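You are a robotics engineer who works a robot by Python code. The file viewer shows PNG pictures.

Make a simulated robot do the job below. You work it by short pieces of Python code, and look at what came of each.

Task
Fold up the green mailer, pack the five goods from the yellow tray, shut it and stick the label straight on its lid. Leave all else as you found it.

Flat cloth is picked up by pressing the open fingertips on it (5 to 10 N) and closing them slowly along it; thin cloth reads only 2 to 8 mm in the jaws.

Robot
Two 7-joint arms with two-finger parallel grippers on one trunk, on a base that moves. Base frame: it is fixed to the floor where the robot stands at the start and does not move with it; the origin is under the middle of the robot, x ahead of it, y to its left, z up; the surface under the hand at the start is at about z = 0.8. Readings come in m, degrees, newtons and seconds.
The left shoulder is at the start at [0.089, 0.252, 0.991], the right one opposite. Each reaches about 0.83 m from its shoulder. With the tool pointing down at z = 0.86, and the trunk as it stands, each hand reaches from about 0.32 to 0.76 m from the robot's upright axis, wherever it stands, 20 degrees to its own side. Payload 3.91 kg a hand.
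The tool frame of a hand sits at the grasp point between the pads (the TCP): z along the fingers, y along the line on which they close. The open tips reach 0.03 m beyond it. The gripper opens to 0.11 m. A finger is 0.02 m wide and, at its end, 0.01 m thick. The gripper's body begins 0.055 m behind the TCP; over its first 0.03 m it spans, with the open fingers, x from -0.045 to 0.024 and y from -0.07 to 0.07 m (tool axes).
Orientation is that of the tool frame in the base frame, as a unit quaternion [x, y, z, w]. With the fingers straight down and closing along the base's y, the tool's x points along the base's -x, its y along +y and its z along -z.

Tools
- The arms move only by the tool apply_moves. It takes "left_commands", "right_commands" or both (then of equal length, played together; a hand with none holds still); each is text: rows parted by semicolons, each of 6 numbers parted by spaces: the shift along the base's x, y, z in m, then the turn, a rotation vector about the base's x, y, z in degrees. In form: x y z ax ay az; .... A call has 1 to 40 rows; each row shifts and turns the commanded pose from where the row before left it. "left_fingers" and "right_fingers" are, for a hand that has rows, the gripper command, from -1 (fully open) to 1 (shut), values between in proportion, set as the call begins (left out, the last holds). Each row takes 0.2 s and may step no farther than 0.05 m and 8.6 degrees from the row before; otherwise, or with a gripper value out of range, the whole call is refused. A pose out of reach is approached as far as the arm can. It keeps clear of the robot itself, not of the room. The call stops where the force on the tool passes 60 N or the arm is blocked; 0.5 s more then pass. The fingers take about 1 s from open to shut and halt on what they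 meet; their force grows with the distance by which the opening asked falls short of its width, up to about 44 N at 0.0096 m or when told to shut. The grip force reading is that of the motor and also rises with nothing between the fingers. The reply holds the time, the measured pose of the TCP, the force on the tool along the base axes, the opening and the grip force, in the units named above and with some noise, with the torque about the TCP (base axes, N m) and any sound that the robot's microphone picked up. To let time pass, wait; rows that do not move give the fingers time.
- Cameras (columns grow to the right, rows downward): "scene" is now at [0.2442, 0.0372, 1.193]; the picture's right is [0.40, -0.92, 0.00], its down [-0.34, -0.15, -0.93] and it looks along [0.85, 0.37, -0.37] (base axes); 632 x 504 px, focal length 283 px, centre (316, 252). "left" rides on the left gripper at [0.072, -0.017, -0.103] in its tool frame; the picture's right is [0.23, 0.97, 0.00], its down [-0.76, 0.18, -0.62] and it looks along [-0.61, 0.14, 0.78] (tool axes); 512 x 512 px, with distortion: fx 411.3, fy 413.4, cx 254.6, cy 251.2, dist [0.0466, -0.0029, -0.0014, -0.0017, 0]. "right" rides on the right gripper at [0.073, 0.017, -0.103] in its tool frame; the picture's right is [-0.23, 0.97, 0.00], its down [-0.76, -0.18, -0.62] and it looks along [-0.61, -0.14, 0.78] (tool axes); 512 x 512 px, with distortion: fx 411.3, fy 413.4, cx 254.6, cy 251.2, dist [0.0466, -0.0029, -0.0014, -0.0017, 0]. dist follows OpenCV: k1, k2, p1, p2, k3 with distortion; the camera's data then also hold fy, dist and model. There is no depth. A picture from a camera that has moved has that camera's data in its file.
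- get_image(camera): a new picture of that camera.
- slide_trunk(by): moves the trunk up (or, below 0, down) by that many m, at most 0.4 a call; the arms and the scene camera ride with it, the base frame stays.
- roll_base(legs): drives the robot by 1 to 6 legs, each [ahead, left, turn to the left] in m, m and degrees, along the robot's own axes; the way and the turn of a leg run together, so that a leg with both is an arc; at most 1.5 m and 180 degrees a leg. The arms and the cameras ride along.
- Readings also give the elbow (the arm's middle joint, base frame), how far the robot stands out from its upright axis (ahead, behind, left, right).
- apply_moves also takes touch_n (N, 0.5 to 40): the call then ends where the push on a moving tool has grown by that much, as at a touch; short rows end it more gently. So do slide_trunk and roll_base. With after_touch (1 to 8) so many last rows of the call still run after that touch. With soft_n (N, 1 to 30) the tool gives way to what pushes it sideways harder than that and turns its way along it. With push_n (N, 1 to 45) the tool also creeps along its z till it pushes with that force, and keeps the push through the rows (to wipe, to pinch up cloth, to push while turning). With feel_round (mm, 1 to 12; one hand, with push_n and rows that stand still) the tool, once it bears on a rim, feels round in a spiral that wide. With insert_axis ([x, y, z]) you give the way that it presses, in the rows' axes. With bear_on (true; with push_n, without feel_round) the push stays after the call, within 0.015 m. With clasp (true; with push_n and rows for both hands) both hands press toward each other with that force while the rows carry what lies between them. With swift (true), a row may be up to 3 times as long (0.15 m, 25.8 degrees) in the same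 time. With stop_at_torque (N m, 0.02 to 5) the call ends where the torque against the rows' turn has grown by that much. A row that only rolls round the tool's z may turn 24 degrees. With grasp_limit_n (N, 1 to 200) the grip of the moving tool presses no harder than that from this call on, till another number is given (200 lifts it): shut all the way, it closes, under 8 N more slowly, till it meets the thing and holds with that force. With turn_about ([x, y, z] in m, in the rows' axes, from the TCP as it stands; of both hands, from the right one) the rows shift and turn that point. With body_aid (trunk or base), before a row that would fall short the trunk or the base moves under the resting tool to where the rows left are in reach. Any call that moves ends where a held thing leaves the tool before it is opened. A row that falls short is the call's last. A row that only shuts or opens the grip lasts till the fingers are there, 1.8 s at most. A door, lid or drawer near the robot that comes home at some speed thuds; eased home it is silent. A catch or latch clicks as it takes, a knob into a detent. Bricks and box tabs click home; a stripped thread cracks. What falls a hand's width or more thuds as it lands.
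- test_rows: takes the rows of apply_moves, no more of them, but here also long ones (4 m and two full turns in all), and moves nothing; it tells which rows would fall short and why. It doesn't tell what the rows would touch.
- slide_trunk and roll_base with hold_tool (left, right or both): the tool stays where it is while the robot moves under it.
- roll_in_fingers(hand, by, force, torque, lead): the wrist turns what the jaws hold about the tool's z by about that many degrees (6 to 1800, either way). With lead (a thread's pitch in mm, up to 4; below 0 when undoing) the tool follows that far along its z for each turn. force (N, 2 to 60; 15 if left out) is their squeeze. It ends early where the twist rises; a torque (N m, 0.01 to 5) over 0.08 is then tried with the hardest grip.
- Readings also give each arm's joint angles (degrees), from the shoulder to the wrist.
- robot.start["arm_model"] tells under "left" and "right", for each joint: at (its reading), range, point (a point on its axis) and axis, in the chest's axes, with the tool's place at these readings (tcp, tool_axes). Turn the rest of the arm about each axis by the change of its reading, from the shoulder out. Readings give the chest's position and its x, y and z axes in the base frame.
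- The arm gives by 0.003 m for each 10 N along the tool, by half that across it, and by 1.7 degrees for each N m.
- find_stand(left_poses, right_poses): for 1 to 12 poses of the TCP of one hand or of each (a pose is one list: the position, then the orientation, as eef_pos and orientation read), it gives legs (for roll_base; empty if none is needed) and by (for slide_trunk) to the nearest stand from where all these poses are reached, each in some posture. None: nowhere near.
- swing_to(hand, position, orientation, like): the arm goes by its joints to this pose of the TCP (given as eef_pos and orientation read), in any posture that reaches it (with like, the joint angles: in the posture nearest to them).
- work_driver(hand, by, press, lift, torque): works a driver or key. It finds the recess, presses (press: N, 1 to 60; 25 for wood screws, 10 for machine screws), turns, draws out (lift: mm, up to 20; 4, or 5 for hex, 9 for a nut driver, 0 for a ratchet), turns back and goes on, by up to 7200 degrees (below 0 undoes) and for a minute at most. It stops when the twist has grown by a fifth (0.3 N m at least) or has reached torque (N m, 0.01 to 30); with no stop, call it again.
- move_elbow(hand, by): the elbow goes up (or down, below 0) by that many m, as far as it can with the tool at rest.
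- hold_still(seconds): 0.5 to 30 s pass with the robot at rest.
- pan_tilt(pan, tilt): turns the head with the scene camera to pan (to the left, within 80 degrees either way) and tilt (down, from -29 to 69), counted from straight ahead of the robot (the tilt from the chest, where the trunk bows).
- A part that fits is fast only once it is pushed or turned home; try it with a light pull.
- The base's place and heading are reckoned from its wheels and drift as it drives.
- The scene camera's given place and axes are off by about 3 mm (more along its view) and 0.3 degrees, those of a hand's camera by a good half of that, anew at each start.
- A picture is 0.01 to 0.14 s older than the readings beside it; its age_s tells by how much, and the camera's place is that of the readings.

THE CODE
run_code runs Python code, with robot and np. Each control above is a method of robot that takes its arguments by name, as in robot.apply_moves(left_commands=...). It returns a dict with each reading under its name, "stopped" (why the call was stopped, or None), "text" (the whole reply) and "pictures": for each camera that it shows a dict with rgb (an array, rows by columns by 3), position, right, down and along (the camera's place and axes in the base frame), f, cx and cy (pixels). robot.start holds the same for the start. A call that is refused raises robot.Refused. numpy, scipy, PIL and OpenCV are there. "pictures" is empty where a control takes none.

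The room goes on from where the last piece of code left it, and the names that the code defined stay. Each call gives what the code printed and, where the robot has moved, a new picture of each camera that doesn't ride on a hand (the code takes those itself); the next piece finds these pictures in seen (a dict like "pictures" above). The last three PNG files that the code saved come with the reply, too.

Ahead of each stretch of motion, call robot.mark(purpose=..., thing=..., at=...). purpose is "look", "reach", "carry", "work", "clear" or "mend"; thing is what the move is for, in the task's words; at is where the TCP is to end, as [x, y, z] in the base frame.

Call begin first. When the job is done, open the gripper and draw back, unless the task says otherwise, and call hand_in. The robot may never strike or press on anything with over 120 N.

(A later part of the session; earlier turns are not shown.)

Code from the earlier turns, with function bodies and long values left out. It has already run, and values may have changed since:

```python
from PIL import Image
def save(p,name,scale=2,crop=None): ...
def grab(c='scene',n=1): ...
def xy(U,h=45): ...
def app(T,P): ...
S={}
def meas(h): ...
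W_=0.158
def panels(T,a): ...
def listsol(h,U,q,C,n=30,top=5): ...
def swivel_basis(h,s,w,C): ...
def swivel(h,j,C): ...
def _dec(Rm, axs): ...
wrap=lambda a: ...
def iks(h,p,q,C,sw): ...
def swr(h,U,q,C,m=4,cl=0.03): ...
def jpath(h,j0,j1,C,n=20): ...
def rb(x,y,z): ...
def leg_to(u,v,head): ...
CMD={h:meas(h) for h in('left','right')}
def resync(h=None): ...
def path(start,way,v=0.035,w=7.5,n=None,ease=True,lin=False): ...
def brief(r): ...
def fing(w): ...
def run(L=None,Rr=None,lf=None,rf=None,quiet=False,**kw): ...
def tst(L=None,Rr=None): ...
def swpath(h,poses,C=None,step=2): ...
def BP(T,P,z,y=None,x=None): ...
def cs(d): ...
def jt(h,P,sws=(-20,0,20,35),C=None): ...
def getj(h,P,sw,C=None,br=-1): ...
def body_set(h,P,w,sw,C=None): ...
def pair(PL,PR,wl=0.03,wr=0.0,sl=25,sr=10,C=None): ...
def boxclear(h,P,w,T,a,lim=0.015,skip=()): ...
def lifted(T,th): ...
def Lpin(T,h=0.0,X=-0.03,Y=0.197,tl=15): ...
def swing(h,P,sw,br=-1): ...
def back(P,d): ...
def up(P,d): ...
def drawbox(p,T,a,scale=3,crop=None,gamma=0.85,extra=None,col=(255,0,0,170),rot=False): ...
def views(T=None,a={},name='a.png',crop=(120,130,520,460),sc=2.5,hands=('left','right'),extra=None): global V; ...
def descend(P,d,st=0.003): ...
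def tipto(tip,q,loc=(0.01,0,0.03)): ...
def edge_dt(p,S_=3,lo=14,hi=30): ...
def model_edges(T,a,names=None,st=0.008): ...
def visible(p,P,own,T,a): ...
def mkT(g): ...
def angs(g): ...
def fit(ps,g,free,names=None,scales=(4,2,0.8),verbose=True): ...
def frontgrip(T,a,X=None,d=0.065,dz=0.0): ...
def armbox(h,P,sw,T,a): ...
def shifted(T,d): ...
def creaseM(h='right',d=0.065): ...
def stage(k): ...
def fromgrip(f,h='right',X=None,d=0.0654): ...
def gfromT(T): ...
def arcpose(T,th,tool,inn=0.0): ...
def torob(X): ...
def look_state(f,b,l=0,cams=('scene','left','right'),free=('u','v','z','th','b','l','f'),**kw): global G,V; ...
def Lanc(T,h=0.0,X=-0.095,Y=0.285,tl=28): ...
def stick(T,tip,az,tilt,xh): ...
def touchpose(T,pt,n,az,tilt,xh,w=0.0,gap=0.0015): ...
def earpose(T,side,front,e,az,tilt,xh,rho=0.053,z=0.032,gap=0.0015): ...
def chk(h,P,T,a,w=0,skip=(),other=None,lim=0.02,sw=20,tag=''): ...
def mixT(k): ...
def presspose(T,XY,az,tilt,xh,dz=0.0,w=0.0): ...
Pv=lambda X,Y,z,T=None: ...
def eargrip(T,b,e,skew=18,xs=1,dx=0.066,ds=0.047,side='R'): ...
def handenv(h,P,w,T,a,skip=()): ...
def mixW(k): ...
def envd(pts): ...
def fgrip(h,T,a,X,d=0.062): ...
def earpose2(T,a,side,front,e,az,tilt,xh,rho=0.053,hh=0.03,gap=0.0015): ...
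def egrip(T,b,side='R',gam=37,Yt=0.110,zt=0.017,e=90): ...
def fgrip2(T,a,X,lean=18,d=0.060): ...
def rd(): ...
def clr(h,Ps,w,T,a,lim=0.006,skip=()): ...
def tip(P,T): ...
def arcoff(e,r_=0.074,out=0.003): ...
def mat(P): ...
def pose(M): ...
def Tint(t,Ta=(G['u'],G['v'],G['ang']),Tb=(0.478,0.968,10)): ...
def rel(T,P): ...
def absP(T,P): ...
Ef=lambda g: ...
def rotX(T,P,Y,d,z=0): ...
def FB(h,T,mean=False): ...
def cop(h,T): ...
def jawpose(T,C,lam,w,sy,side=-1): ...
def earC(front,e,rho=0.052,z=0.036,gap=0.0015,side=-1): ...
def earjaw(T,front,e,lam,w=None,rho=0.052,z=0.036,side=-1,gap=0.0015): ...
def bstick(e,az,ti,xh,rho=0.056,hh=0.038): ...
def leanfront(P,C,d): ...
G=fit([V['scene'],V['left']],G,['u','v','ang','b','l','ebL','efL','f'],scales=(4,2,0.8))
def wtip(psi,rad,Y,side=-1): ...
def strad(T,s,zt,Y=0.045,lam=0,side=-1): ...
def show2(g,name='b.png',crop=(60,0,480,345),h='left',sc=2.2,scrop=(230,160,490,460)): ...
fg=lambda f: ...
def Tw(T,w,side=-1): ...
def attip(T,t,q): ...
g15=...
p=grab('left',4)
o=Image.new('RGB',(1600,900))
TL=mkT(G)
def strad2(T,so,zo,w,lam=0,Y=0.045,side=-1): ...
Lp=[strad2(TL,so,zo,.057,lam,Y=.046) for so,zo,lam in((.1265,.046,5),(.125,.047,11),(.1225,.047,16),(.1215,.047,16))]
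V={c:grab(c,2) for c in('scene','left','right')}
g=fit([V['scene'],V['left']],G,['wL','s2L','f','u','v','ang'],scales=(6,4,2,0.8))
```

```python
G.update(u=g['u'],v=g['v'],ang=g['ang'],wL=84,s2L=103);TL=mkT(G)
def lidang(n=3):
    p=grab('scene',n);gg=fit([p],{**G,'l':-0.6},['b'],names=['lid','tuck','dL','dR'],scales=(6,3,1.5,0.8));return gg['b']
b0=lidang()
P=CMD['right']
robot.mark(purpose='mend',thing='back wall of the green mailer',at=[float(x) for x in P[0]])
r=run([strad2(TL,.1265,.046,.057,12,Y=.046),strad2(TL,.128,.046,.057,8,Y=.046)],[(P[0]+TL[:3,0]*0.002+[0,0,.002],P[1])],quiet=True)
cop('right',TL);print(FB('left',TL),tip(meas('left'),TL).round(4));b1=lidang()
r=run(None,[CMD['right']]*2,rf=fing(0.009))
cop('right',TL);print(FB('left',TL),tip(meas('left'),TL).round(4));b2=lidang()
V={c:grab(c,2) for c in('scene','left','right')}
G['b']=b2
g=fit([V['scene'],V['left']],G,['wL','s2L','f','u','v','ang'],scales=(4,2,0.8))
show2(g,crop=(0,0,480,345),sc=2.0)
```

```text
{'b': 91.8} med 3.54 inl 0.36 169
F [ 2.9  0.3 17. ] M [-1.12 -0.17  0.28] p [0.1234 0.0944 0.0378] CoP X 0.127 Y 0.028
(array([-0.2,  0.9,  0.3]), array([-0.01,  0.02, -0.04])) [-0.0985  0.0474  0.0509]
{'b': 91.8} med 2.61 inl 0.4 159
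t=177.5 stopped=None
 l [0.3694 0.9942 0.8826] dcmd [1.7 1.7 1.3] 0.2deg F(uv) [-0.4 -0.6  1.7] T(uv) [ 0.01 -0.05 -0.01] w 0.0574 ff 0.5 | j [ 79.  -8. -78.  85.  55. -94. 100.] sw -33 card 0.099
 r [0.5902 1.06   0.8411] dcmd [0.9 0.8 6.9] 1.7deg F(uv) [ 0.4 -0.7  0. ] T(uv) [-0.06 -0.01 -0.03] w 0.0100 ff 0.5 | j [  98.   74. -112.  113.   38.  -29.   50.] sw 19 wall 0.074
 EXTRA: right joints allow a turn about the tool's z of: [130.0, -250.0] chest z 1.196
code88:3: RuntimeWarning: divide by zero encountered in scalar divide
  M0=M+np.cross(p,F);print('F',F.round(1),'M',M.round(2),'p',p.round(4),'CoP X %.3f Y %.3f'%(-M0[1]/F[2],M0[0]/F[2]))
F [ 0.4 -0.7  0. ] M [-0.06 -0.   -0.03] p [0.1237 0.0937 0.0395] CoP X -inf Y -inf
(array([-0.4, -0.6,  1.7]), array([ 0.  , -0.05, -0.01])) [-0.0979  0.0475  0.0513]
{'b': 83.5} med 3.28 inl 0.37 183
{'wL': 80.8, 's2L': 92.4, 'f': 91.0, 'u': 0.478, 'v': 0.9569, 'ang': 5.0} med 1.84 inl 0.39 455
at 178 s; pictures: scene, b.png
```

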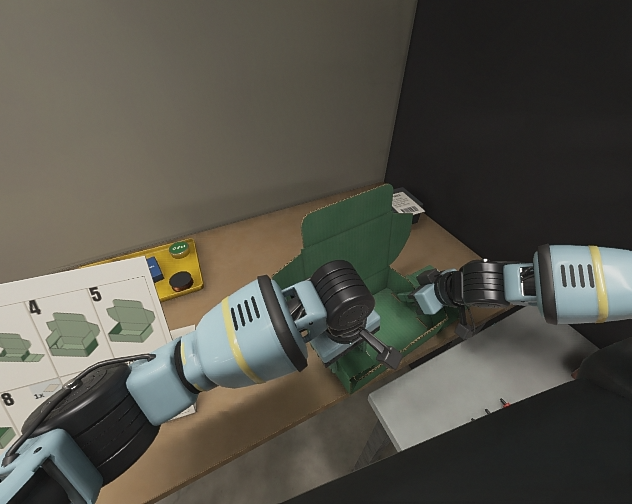

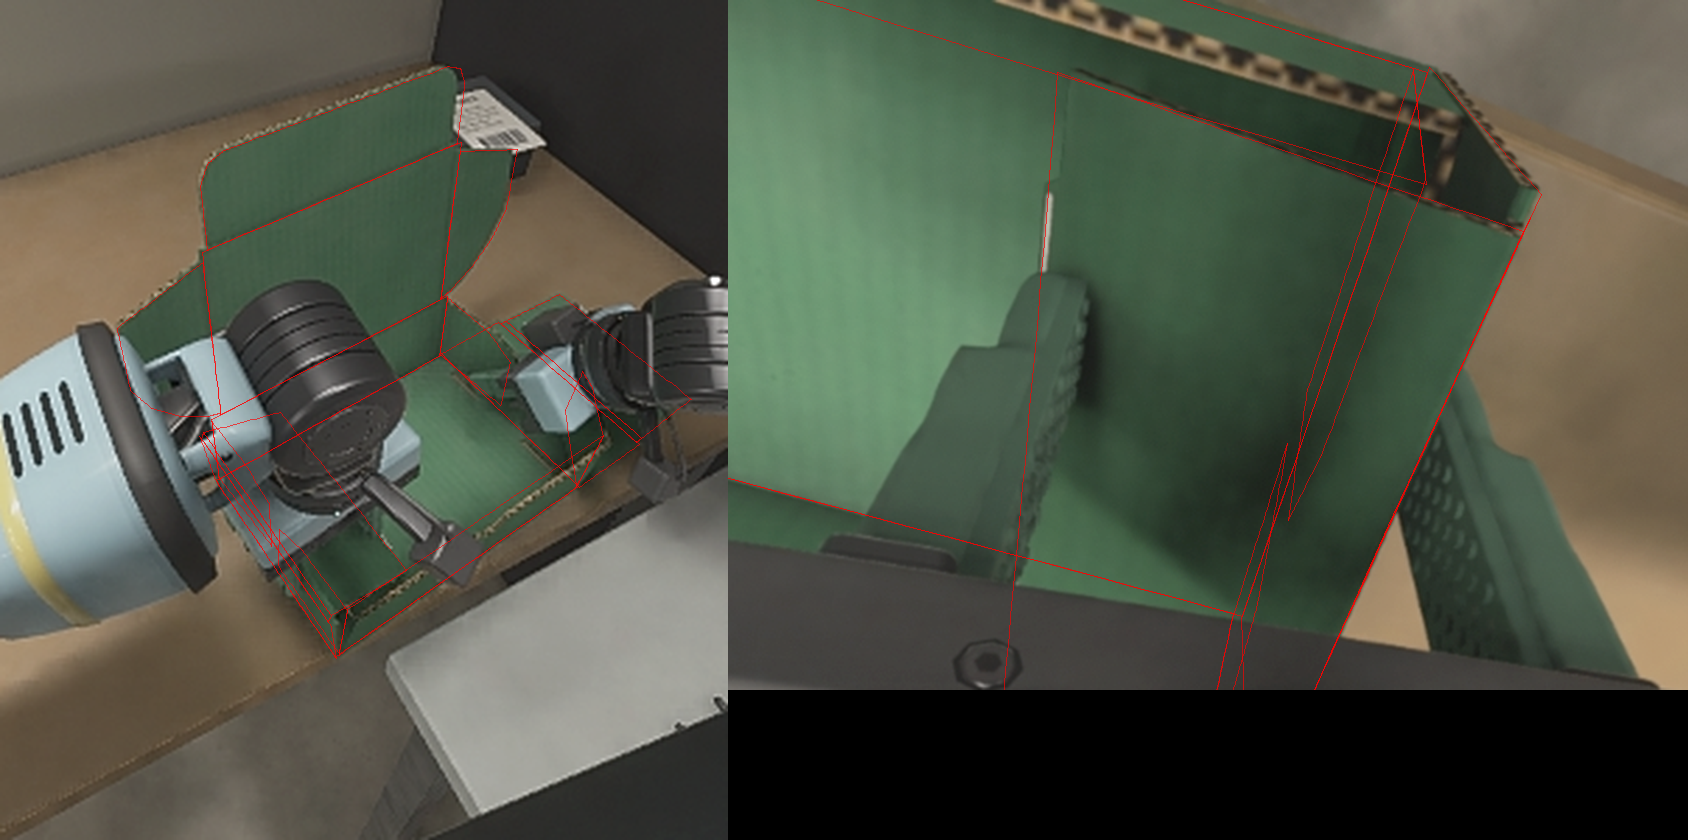

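```python
resync('right');P=CMD['right']
G.update(u=0.4758,v=0.9564,ang=5.0,b=83.5,f=84);TL=mkT(G)
r=run(None,[P],rf=1,quiet=True)
r=run(None,[up(rotX(TL,P,W_,1.0),-0.0015),up(rotX(TL,P,W_,1.5),-0.003)])
cop('right',TL);print(FB('left',TL),tip(meas('left'),TL).round(4));b2=lidang()
V={c:grab(c,2) for c in('scene','left','right')}
G['b']=b2
g=fit([V['scene'],V['left']],G,['wL','s2L','f','u','v','ang'],scales=(3,1.5,0.8))
show2(g,crop=(0,0,480,345),sc=2.0);save(V['right'],'a.png',1.5)
```

```text
t=178.8 stopped=None
 l [0.3689 0.994  0.8819] dcmd [1.2 1.5 0.6] 0.2deg F(uv) [-0.1 -0.5  1.3] T(uv) [ 0.04 -0.08 -0.02] w 0.0573 ff 0.0 | j [ 79.  -8. -78.  85.  55. -94. 100.] sw -33 card 0.100
 r [0.591  1.0594 0.8381] dcmd [0.7 0.4 1.7] 1.0deg F(uv) [ 8.2  0.6 23.7] T(uv) [-1.16 -0.    0.49] w 0.0021 ff 44.0 | j [  96.   74. -111.  112.   34.  -26.   53.] sw 20 bons 0.069
 EXTRA: right joints allow a turn about the tool's z of: [130.0, -260.0] chest z 1.197
F [ 8.2 -0.2 23.7] M [-1.16  0.1   0.49] p [0.1237 0.0926 0.0365] CoP X 0.107 Y 0.044
(array([-0.1, -0.5,  1.3]), array([ 0.03, -0.08, -0.02])) [-0.099   0.0467  0.0506]
{'b': 85.6} med 2.5 inl 0.41 182
{'wL': 81.9, 's2L': 103.5, 'f': 84.8, 'u': 0.4755, 'v': 0.9563, 'ang': 5.2} med 1.25 inl 0.46 471
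at 179 s; pictures: scene, b.png, a.png
```

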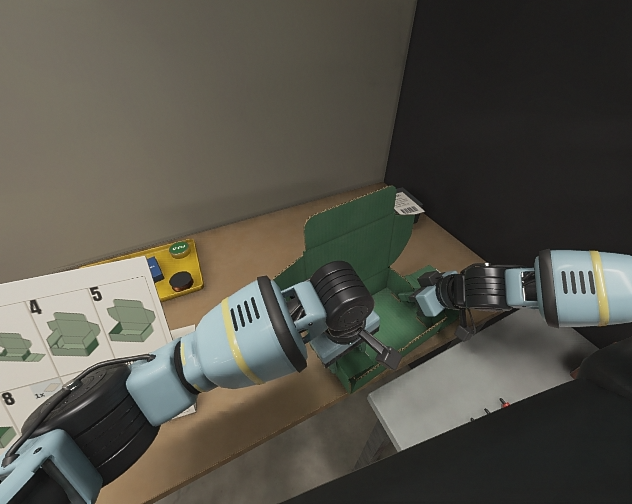

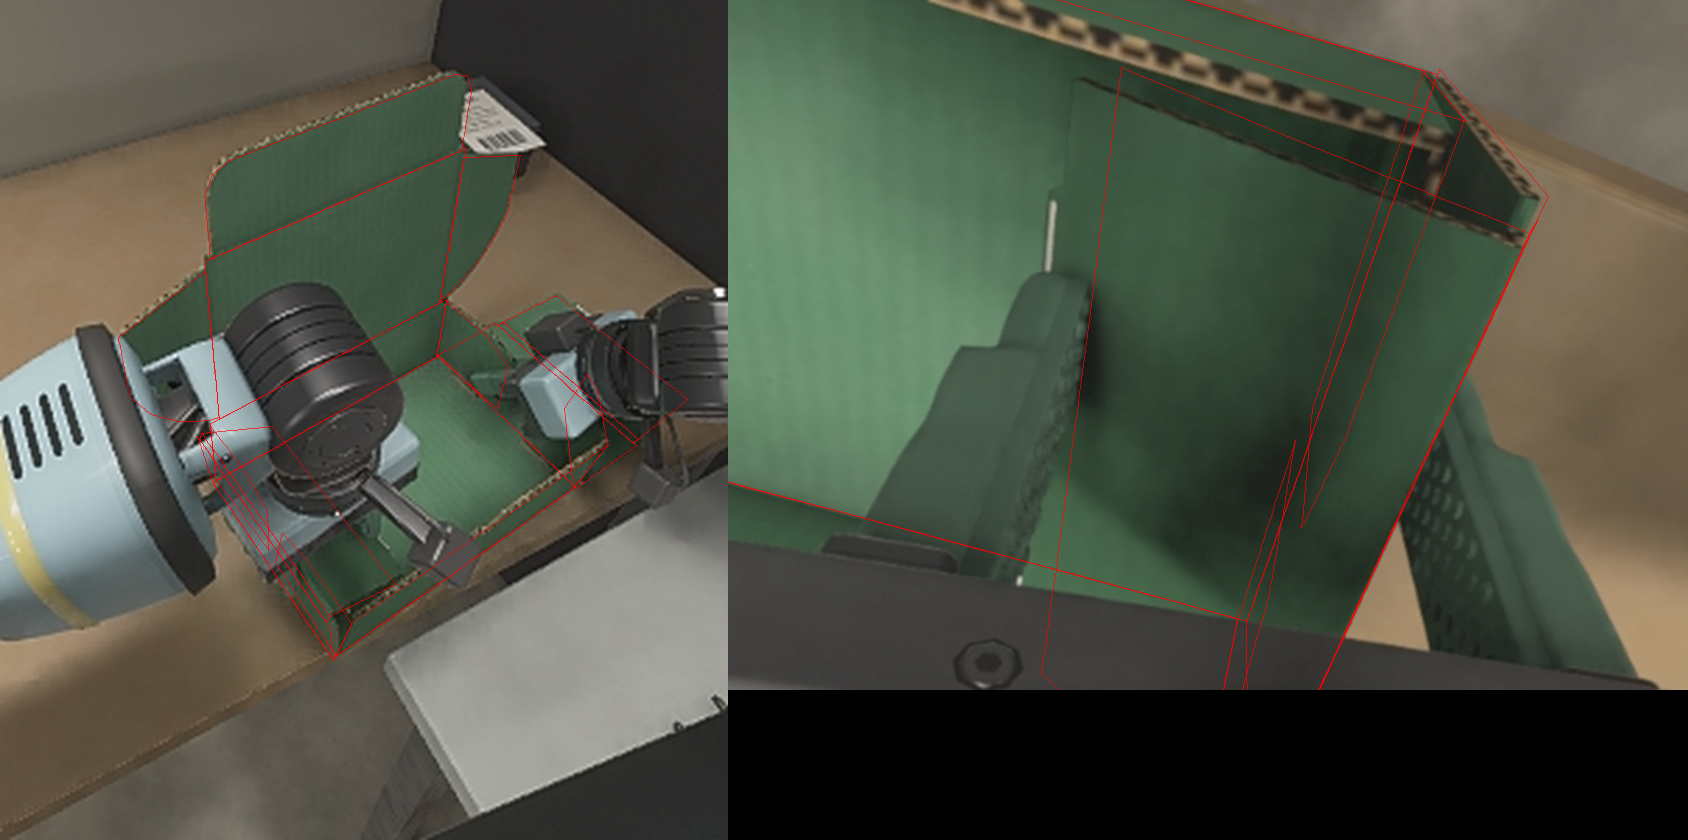

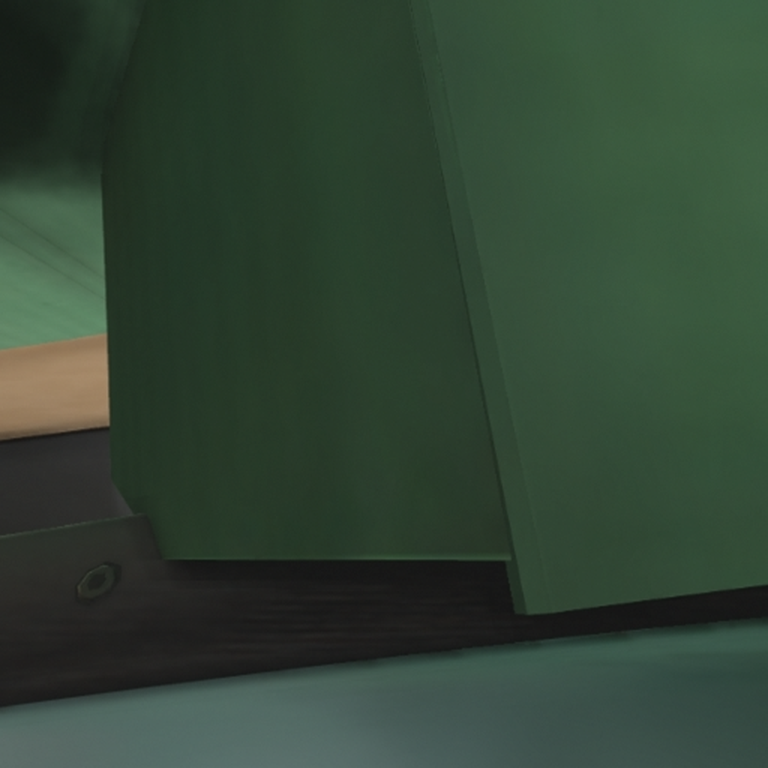

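```python
G.update(u=g['u'],v=g['v'],ang=g['ang'],f=85);TL=mkT(G)
CMD['right']=up(rotX(TL,CMD['right'],0.093,1.7,0.037),-0.0069);CMD['right']=(CMD['right'][0]-xy([.0009,.0008,0]),CMD['right'][1])
P=CMD['right']
Lp=[strad2(TL,so,zo,.057,lam,Y=.046) for so,zo,lam in((.126,.047,12),(.123,.047,14),(.121,.047,14))]
robot.mark(purpose='work',thing='left side wall of the green mailer',at=[float(x) for x in Lp[-1][0]])
r=run(Lp,[(P[0]+TL[:3,0]*0.0012+[0,0,.0015],P[1])])
cop('right',TL);print(FB('left',TL),tip(meas('left'),TL).round(4))
G.update(wL=89,s1L=30,s2L=85)
V={c:grab(c,2) for c in('scene','left','right')}
g=fit([V['scene'],V['left']],G,['wL','s2L','f','u','v','ang'],scales=(6,4,2,0.8))
show2(g,crop=(0,0,480,345),sc=2.0)
```

```text
t=179.8 stopped=None
 l [0.3714 0.9933 0.8854] dcmd [0.3 0.2 0.8] 0.1deg F(uv) [-1.8 -0.7  1.4] T(uv) [ 0.01  0.04 -0.02] w 0.0573 ff 1.4 | j [ 78.  -6. -77.  89.  53. -90. 100.] sw -34 card 0.097
 r [0.5914 1.0595 0.8381] dcmd [0.8 1.1 7.1] 1.6deg F(uv) [ 6.3  0.6 21. ] T(uv) [-1.03 -0.    0.55] w 0.0021 ff 44.1 | j [  96.   74. -111.  112.   34.  -26.   52.] sw 20 bons 0.069
 EXTRA: left joints allow a turn about the tool's z of: [280.0, -90.0] | right joints allow a turn about the tool's z of: [130.0, -260.0] chest z 1.197
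F [ 6.3  0.1 21. ] M [-1.03  0.09  0.55] p [0.1247 0.0923 0.0365] CoP X 0.109 Y 0.043
(array([-1.9, -0.5,  1.4]), array([ 0.01,  0.03, -0.02])) [-0.0931  0.0461  0.0547]
{'wL': 87.5, 's2L': 76.6, 'f': 86.5, 'u': 0.4747, 'v': 0.9564, 'ang': 4.9} med 0.93 inl 0.52 484
at 180 s; pictures: scene, b.png
```

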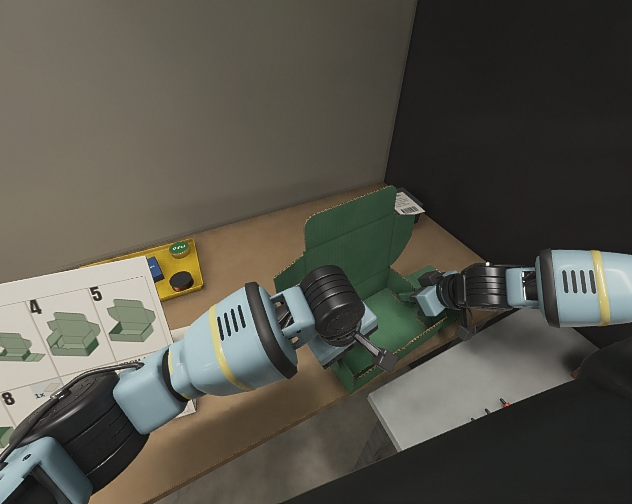

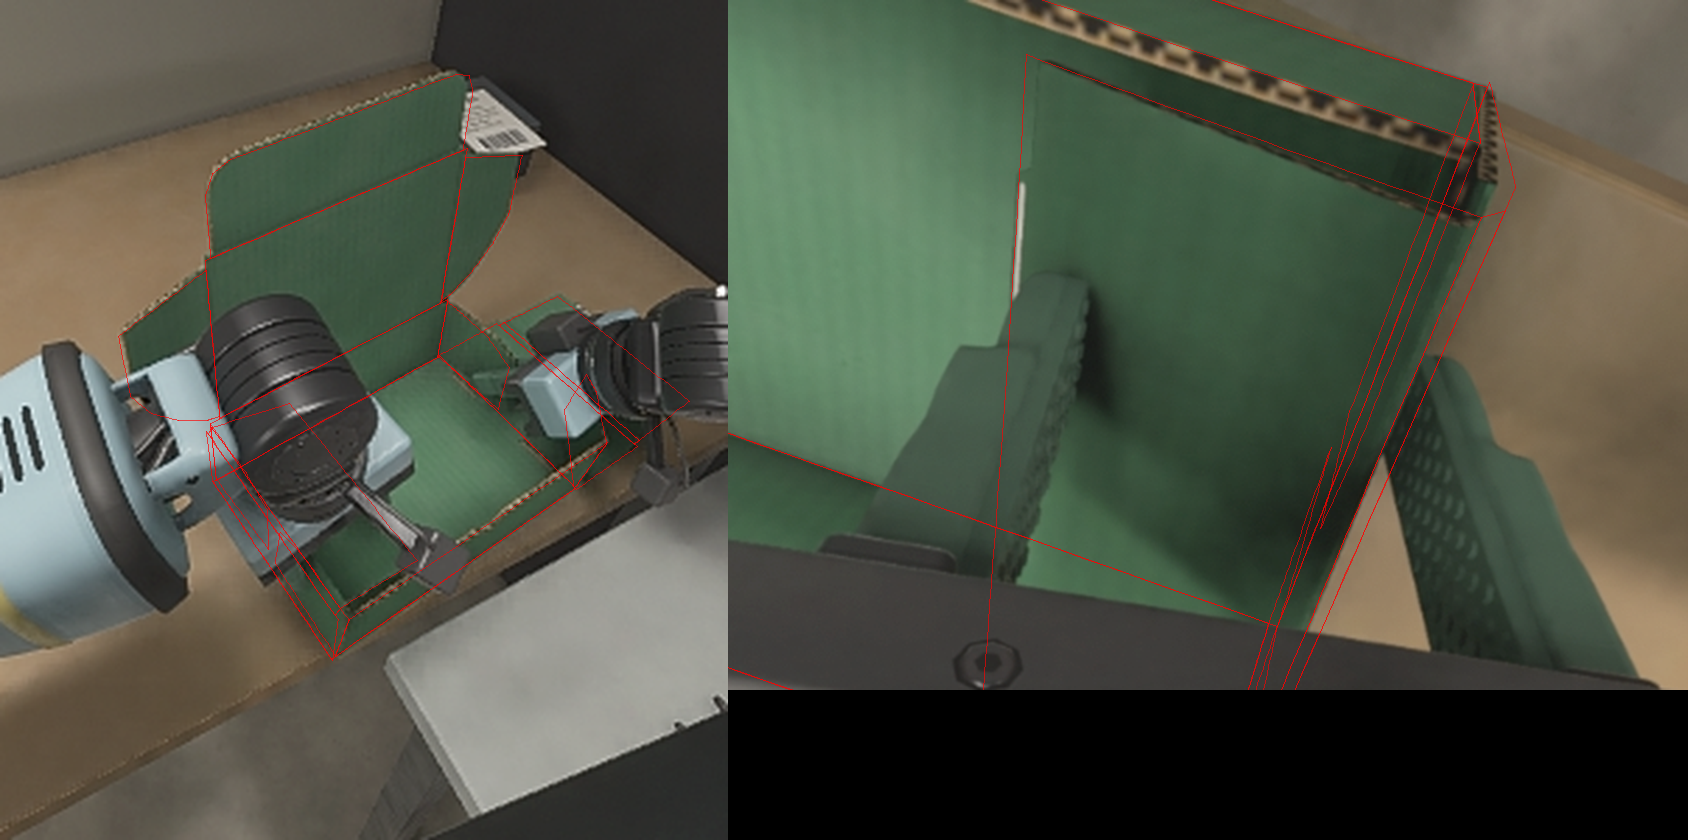

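```python
G.update(u=0.4753,v=g['v'],ang=g['ang'],f=86,wL=90);TL=mkT(G)
robot.mark(purpose='work',thing='left inner wall of the green mailer',at=[float(x) for x in strad(TL,.1175,.02)[0]])
Lp=[strad2(TL,so,zo,.040,lam,Y=.046) for so,zo,lam in((.1225,.043,8),(.122,.037,2),(.1215,.032,0))]
r=run(Lp,lf=fing(0.040),grasp_limit_n=7)
print(FB('left',TL),tip(meas('left'),TL).round(4))
if abs(S['left_contact_force'][2])<9 and S['left_gripper_width']<0.043:
    Lp=[strad2(TL,so,zo,.020,0,Y=.046) for so,zo in((.122,.027),(.122,.021))]
    r=run(Lp,lf=fing(0.020),grasp_limit_n=9)
    print(FB('left',TL),tip(meas('left'),TL).round(4))
G.update(wL=89,s1L=50,s2L=112)
V={c:grab(c,2) for c in('scene','left','right')}
show2(G,crop=(0,0,480,345),sc=2.0)
```

```text
t=180.9 stopped=None
 l [0.3709 0.9948 0.8646] dcmd [0.6 1.3 1. ] 0.4deg F(uv) [ 0.2 -0.6  1.7] T(uv) [ 0.01 -0.03  0.  ] w 0.0450 ff 1.2 | j [ 80. -13. -80.  76.  56. -98.  98.] sw -32 card 0.107
 r [0.5914 1.0593 0.838 ] dcmd [0.8 0.9 7. ] 1.5deg F(uv) [ 5.7  0.  20.2] T(uv) [-1.    0.06  0.6 ] w 0.0021 ff 44.1 | j [  96.   74. -111.  112.   34.  -26.   52.] sw 20 bons 0.068
 EXTRA: left joints allow a turn about the tool's z of: [270.0, -80.0] chest z 1.197
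(array([ 0.2, -0.7,  1.7]), array([ 0.01, -0.03,  0.  ])) [-0.1007  0.0474  0.033 ]
at 181 s; pictures: scene, b.png
```

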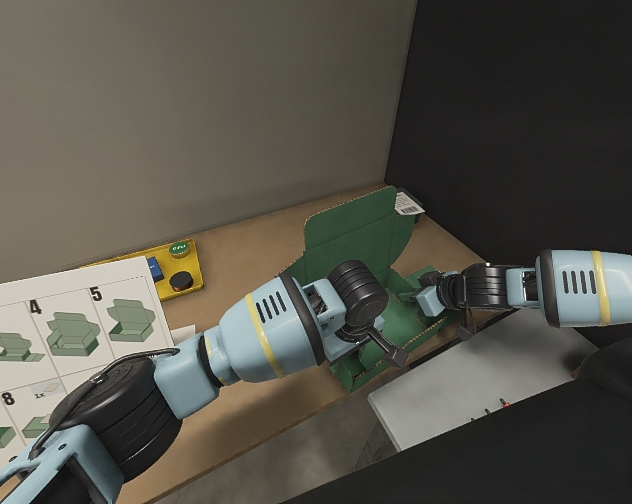

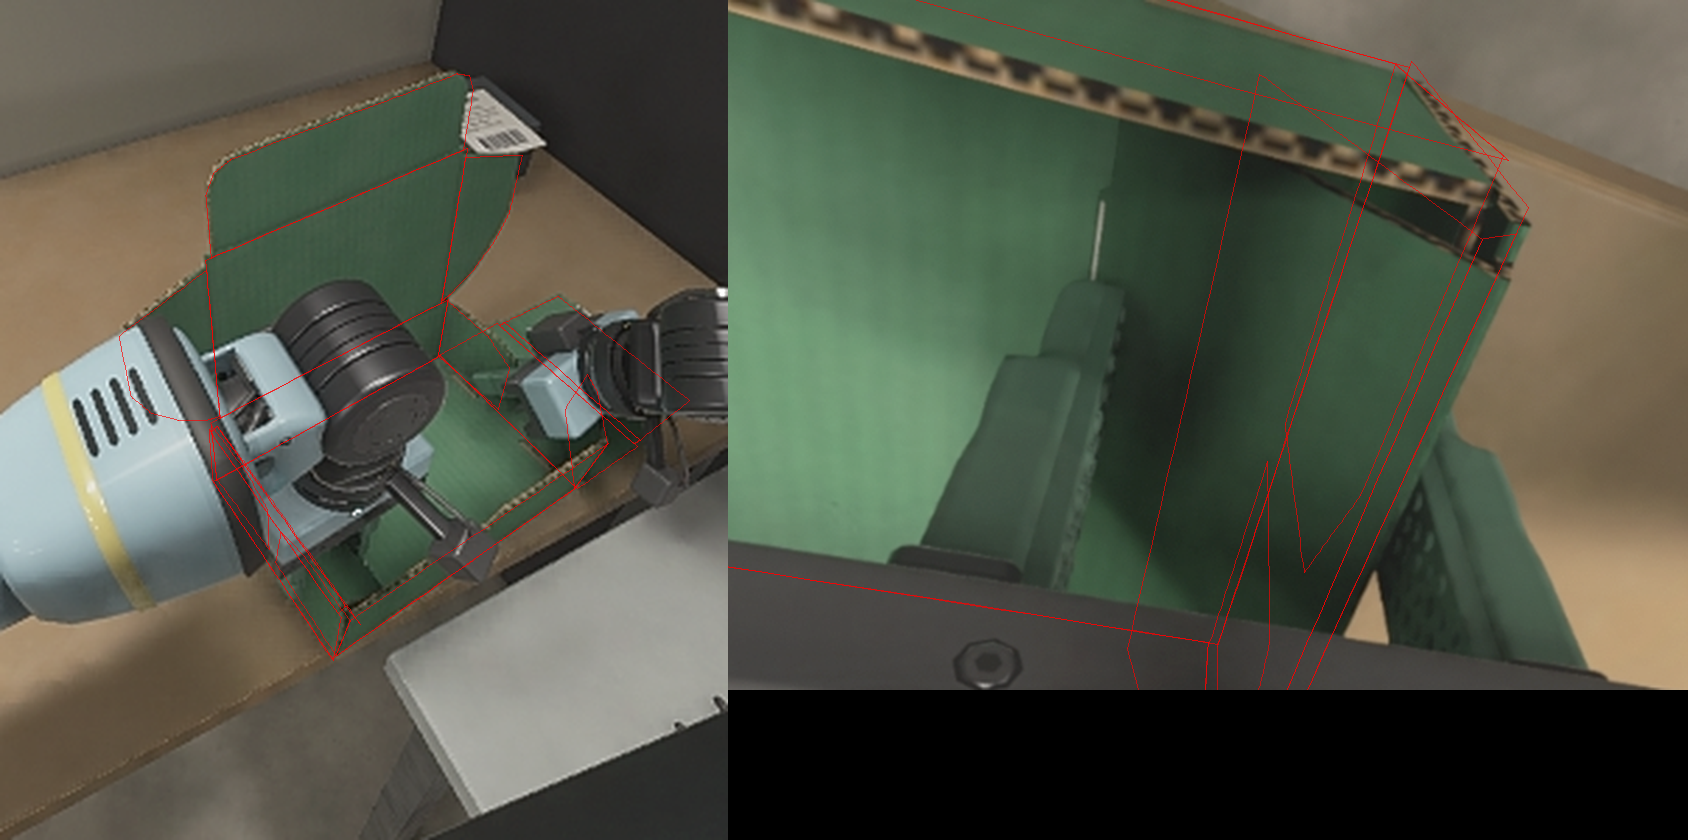

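```python
r=robot.get_image(camera='left');print([k for k in r.keys()][:8],r.get('left_gripper_width'),r.get('t'))
ws=np.linspace(0.040,0.010,9)[1:]
Lp=[strad2(TL,.1222,z,w,0,Y=.046) for w,z in zip(ws,(.032,.031,.030,.028,.026,.025,.024,.024))]
r=run(Lp,lf=1,grasp_limit_n=7.5)
print(FB('left',TL),tip(meas('left'),TL).round(4))
V={c:grab(c,2) for c in('scene','left','right')}
r=robot.get_image(camera='left');print(r.get('left_gripper_width'),r.get('left_finger_force'),r.get('t'))
G.update(wL=89,s1L=50,s2L=118)
show2(G,crop=(0,0,480,345),sc=2.0)
```

```text
['stopped', 'text', 'taken', 'pictures'] None None
t=183.0 stopped=None
 l [0.357  0.9927 0.8573] dcmd [2.4 0.6 1.7] 0.5deg F(uv) [5.8 1.3 1.2] T(uv) [ 0.04 -0.11 -0.06] w 0.0214 ff 8.9 | j [ 78. -10. -80.  79.  55. -98.  98.] sw -32 card 0.103
 r [0.5895 1.0582 0.8379] dcmd [-1.1 -0.2  6.9] 1.6deg F(uv) [ 0.5 -2.1 18.4] T(uv) [-0.58 -0.06  0.4 ] w 0.0021 ff 43.7 | j [  96.   74. -111.  112.   34.  -26.   53.] sw 20 bons 0.069
 EXTRA: left joints allow a turn about the tool's z of: [280.0, -80.0] chest z 1.197
(array([5.9, 0.8, 1.2]), array([ 0.03, -0.11, -0.06])) [-0.1145  0.0463  0.0257]
None None None
at 183 s; pictures: scene, b.png
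```

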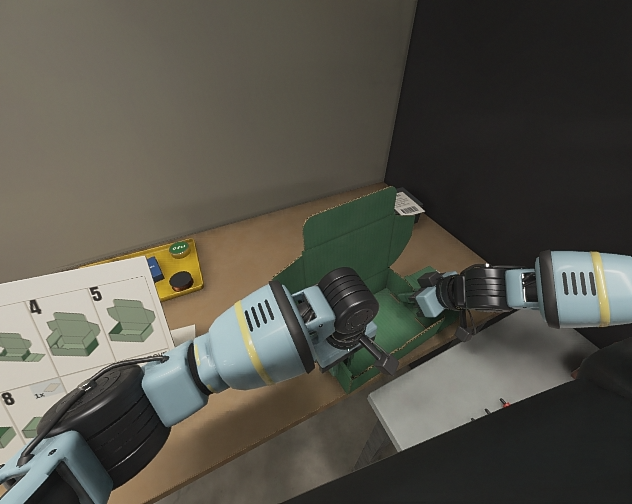

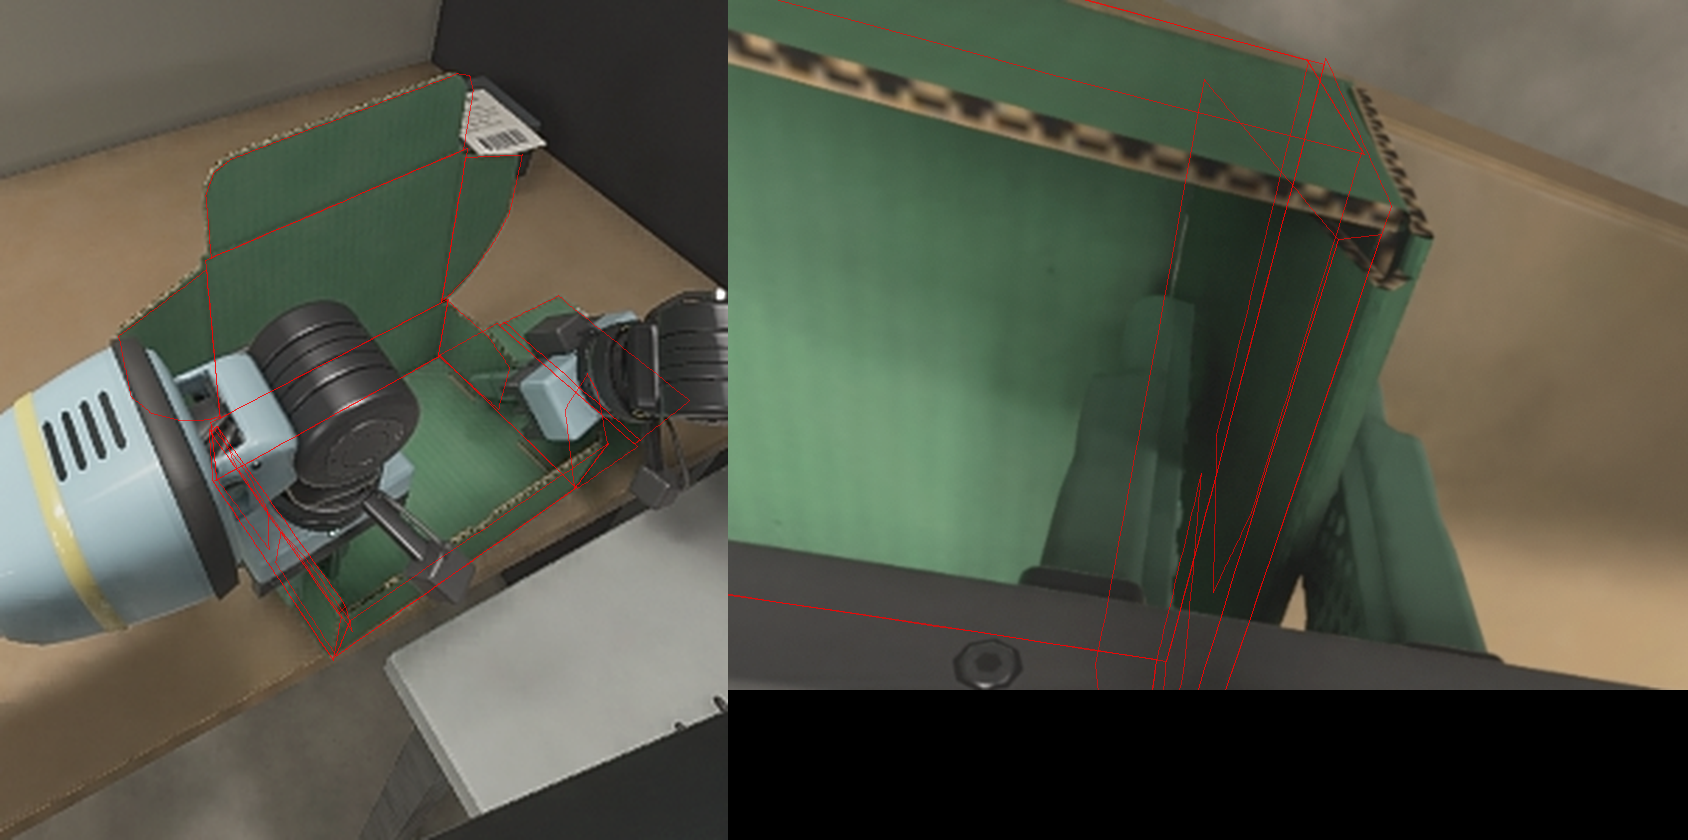

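```python
g=fit([V['scene'],V['left']],{**G,'u':G['u']-.004,'s1L':37,'s2L':126},['wL','s2L','f','u','v','ang'],scales=(4,2,0.8))
P=CMD['left'];Xb=TL[:3,0]
Lp=[(P[0]+Xb*0.002+[0,0,-d],P[1]) for d in(0.0,0.002,0.004,0.006,0.008,0.010)]
r=run(Lp,lf=1,grasp_limit_n=5)
print(FB('left',TL),tip(meas('left'),TL).round(4))
V={c:grab(c,3) for c in('scene','left','right')}
G.update(u=g['u'],v=g['v'],ang=g['ang'],s1L=45,s2L=122);TL=mkT(G)
o=Image.new('RGB',(1600,900));o.paste(drawbox(V['left'],None,{},2.6,(130,0,437,345),gamma=0.65),(0,0));o.paste(drawbox(V['left'],None,{},8,(270,70,370,180),gamma=0.65),(800,0));o.save('b.png')
```

```text
{'wL': 89.1, 's2L': 125.9, 'f': 88.0, 'u': 0.4696, 'v': 0.9561, 'ang': 4.3} med 1.28 inl 0.46 460
t=185.0 stopped=None
 l [0.3569 0.9936 0.8496] dcmd [0.3 1.2 4. ] 0.4deg F(uv) [-0.5  0.6  7.6] T(uv) [ 0.01  0.04 -0.02] w 0.0203 ff 4.9 | j [ 78. -10. -80.  79.  55. -97.  98.] sw -32 card 0.103
 r [0.5895 1.0582 0.8377] dcmd [-1.1 -0.2  6.7] 1.6deg F(uv) [ 1.8 -2.6 18.1] T(uv) [-1.12  0.02  0.63] w 0.0021 ff 43.6 | j [  96.   74. -111.  112.   33.  -26.   53.] sw 20 bons 0.069
 EXTRA: left joints allow a turn about the tool's z of: [270.0, -80.0] chest z 1.196
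(array([-0.4,  0.7,  7.6]), array([ 0.01,  0.03, -0.02])) [-0.1148  0.0474  0.018 ]
at 185 s; pictures: scene, b.png
```

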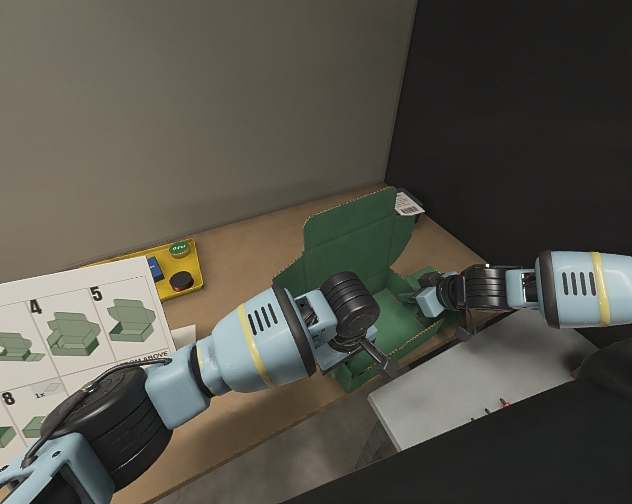

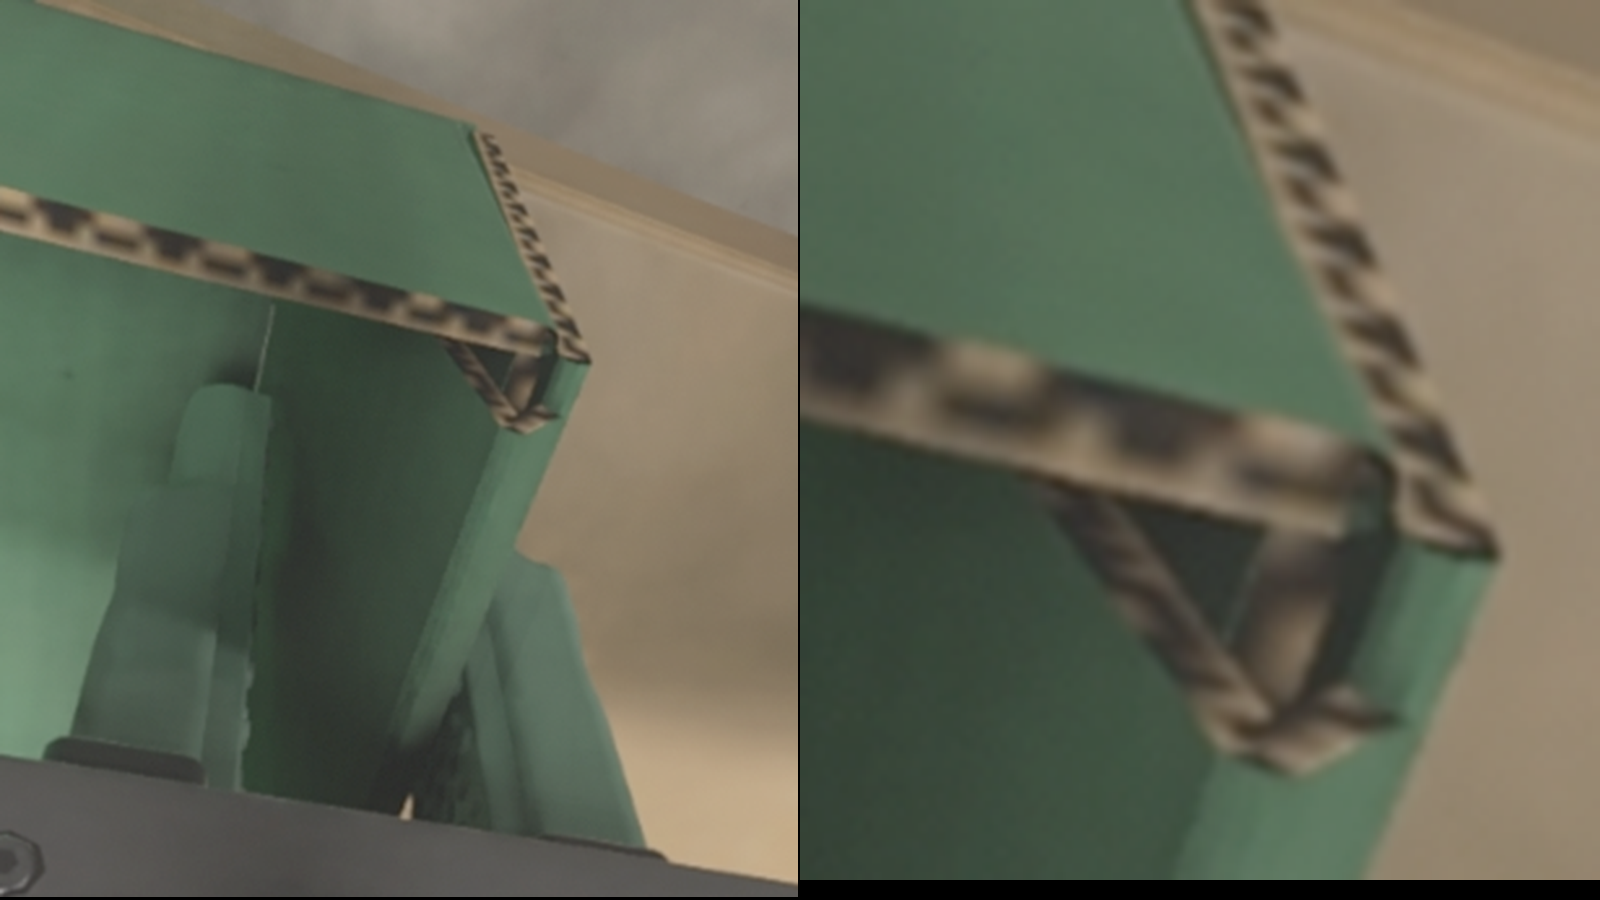

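```python
P=CMD['left']
Lp=[(P[0]-Xb*x+[0,0,-d],P[1]) for x,d in((0,.002),(0.0003,.004),(0.0006,.006),(0.001,.008))]
r=run(Lp,lf=1,grasp_limit_n=14)
print(FB('left',TL),tip(meas('left'),TL).round(4))
V={c:grab(c,3) for c in('scene','left','right')}
def zoomL(name='b.png',h='left',c1=(130,0,437,345),c2=(270,70,370,180)):
    o=Image.new('RGB',(1600,900));o.paste(drawbox(V[h],None,{},2.6,c1,gamma=0.65),(0,0));o.paste(drawbox(V[h],None,{},8,c2,gamma=0.65),(800,0));o.save(name)
zoomL(c2=(270,85,370,195))
```

```text
t=186.5 stopped=None
 l [0.3532 0.9934 0.8423] dcmd [-2.4  1.2  4.7] 0.1deg F(uv) [-8.3 -1.1 11.6] T(uv) [-0.03  0.03 -0.05] w 0.0139 ff 10.2 | j [ 78. -10. -82.  78.  55. -96.  98.] sw -31 card 0.102
 r [0.5896 1.0581 0.8376] dcmd [-1.  -0.3  6.6] 1.6deg F(uv) [ 3.  -1.3 18.1] T(uv) [-1.1   0.12  0.77] w 0.0021 ff 43.9 | j [  96.   74. -111.  112.   33.  -25.   53.] sw 20 bons 0.070
 EXTRA: left joints allow a turn about the tool's z of: [270.0, -80.0] chest z 1.197
(array([-8.4, -0.5, 11.6]), array([-0.03,  0.03, -0.05])) [-0.1133  0.046   0.0107]
at 187 s; pictures: scene, b.png
```

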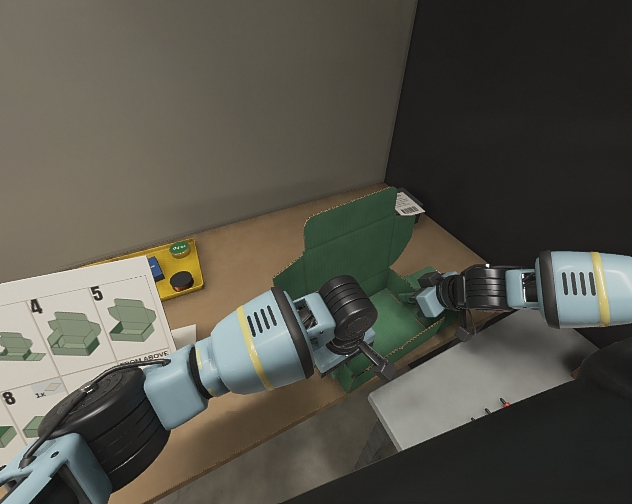

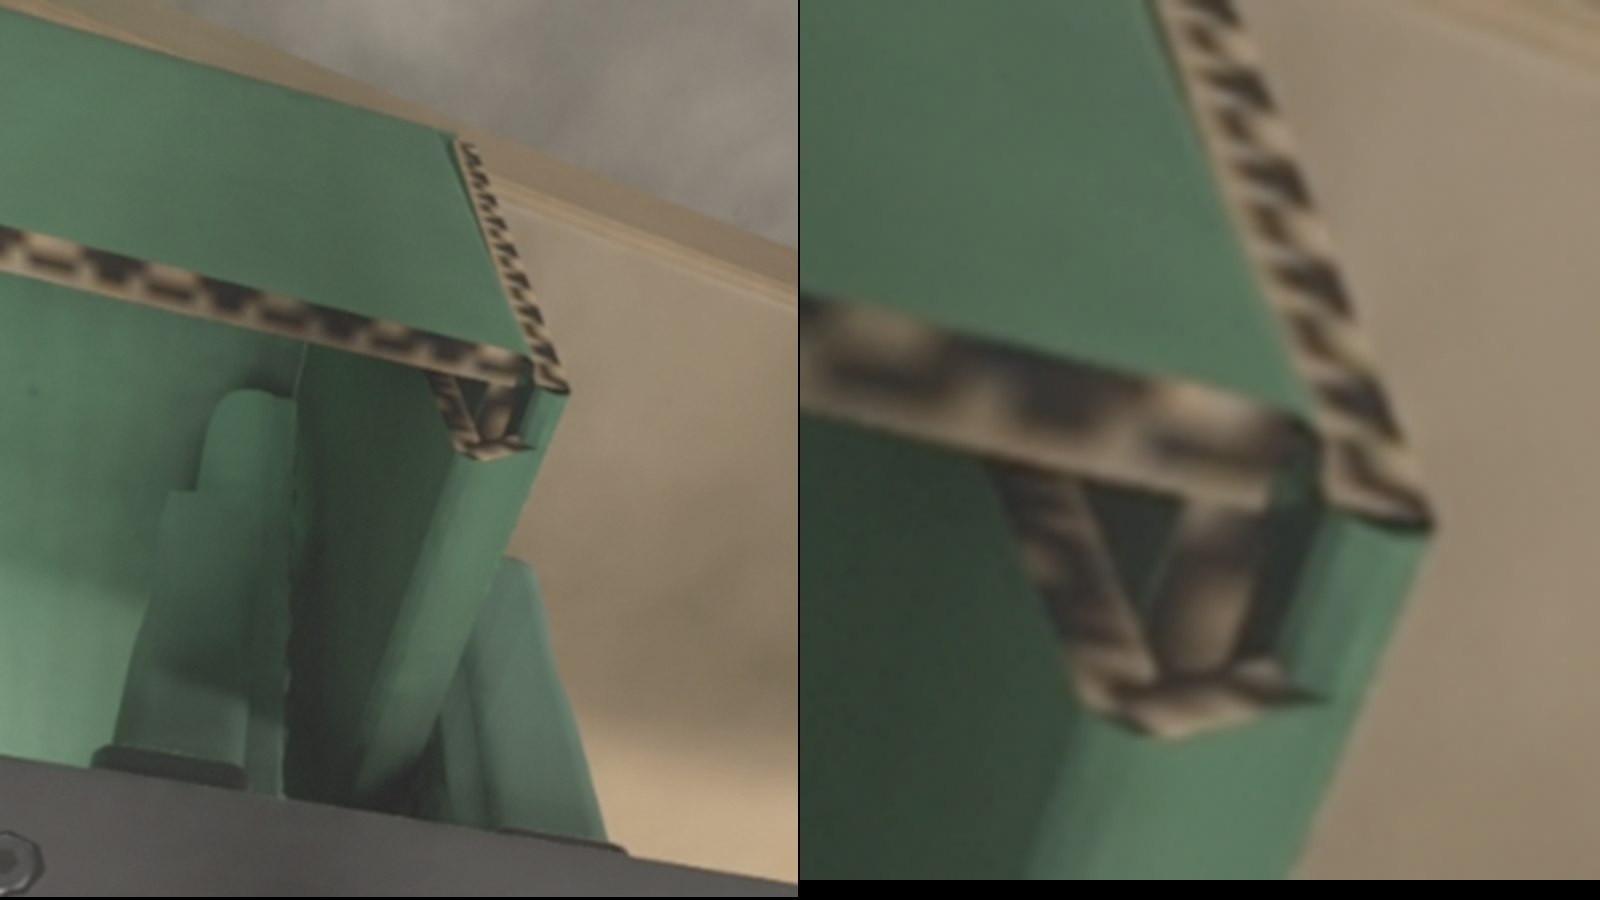

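```python
P=CMD['left']
Lp=[(P[0]-Xb*x+[0,0,-d],P[1]) for x,d in((.002,.001),(0.0035,.002),(0.0042,.003),(0.0042,.004))]
r=run(Lp,lf=1,grasp_limit_n=22)
print(FB('left',TL),tip(meas('left'),TL).round(4))
V={c:grab(c,3) for c in('scene','left','right')}
zoomL(c2=(260,85,360,195))
```

```text
t=188.1 stopped=None
 l [0.3509 0.9921 0.8413] dcmd [-0.5  0.3  7.7] 0.2deg F(uv) [-3.  -0.4 15.4] T(uv) [ 0.14  0.17 -0.08] w 0.0084 ff 19.9 | j [ 78. -10. -82.  79.  55. -96.  98.] sw -31 card 0.102
 r [0.5898 1.058  0.8376] dcmd [-0.8 -0.3  6.6] 1.6deg F(uv) [ 3.2  0.2 17.4] T(uv) [-1.35  0.06  0.77] w 0.0021 ff 44.0 | j [  96.   74. -111.  112.   33.  -25.   53.] sw 20 bons 0.070
 EXTRA: left joints allow a turn about the tool's z of: [280.0, -80.0] chest z 1.197
(array([-3. , -0.2, 15.4]), array([ 0.15,  0.16, -0.08])) [-0.1157  0.0449  0.0097]
at 188 s; pictures: scene, b.png
```

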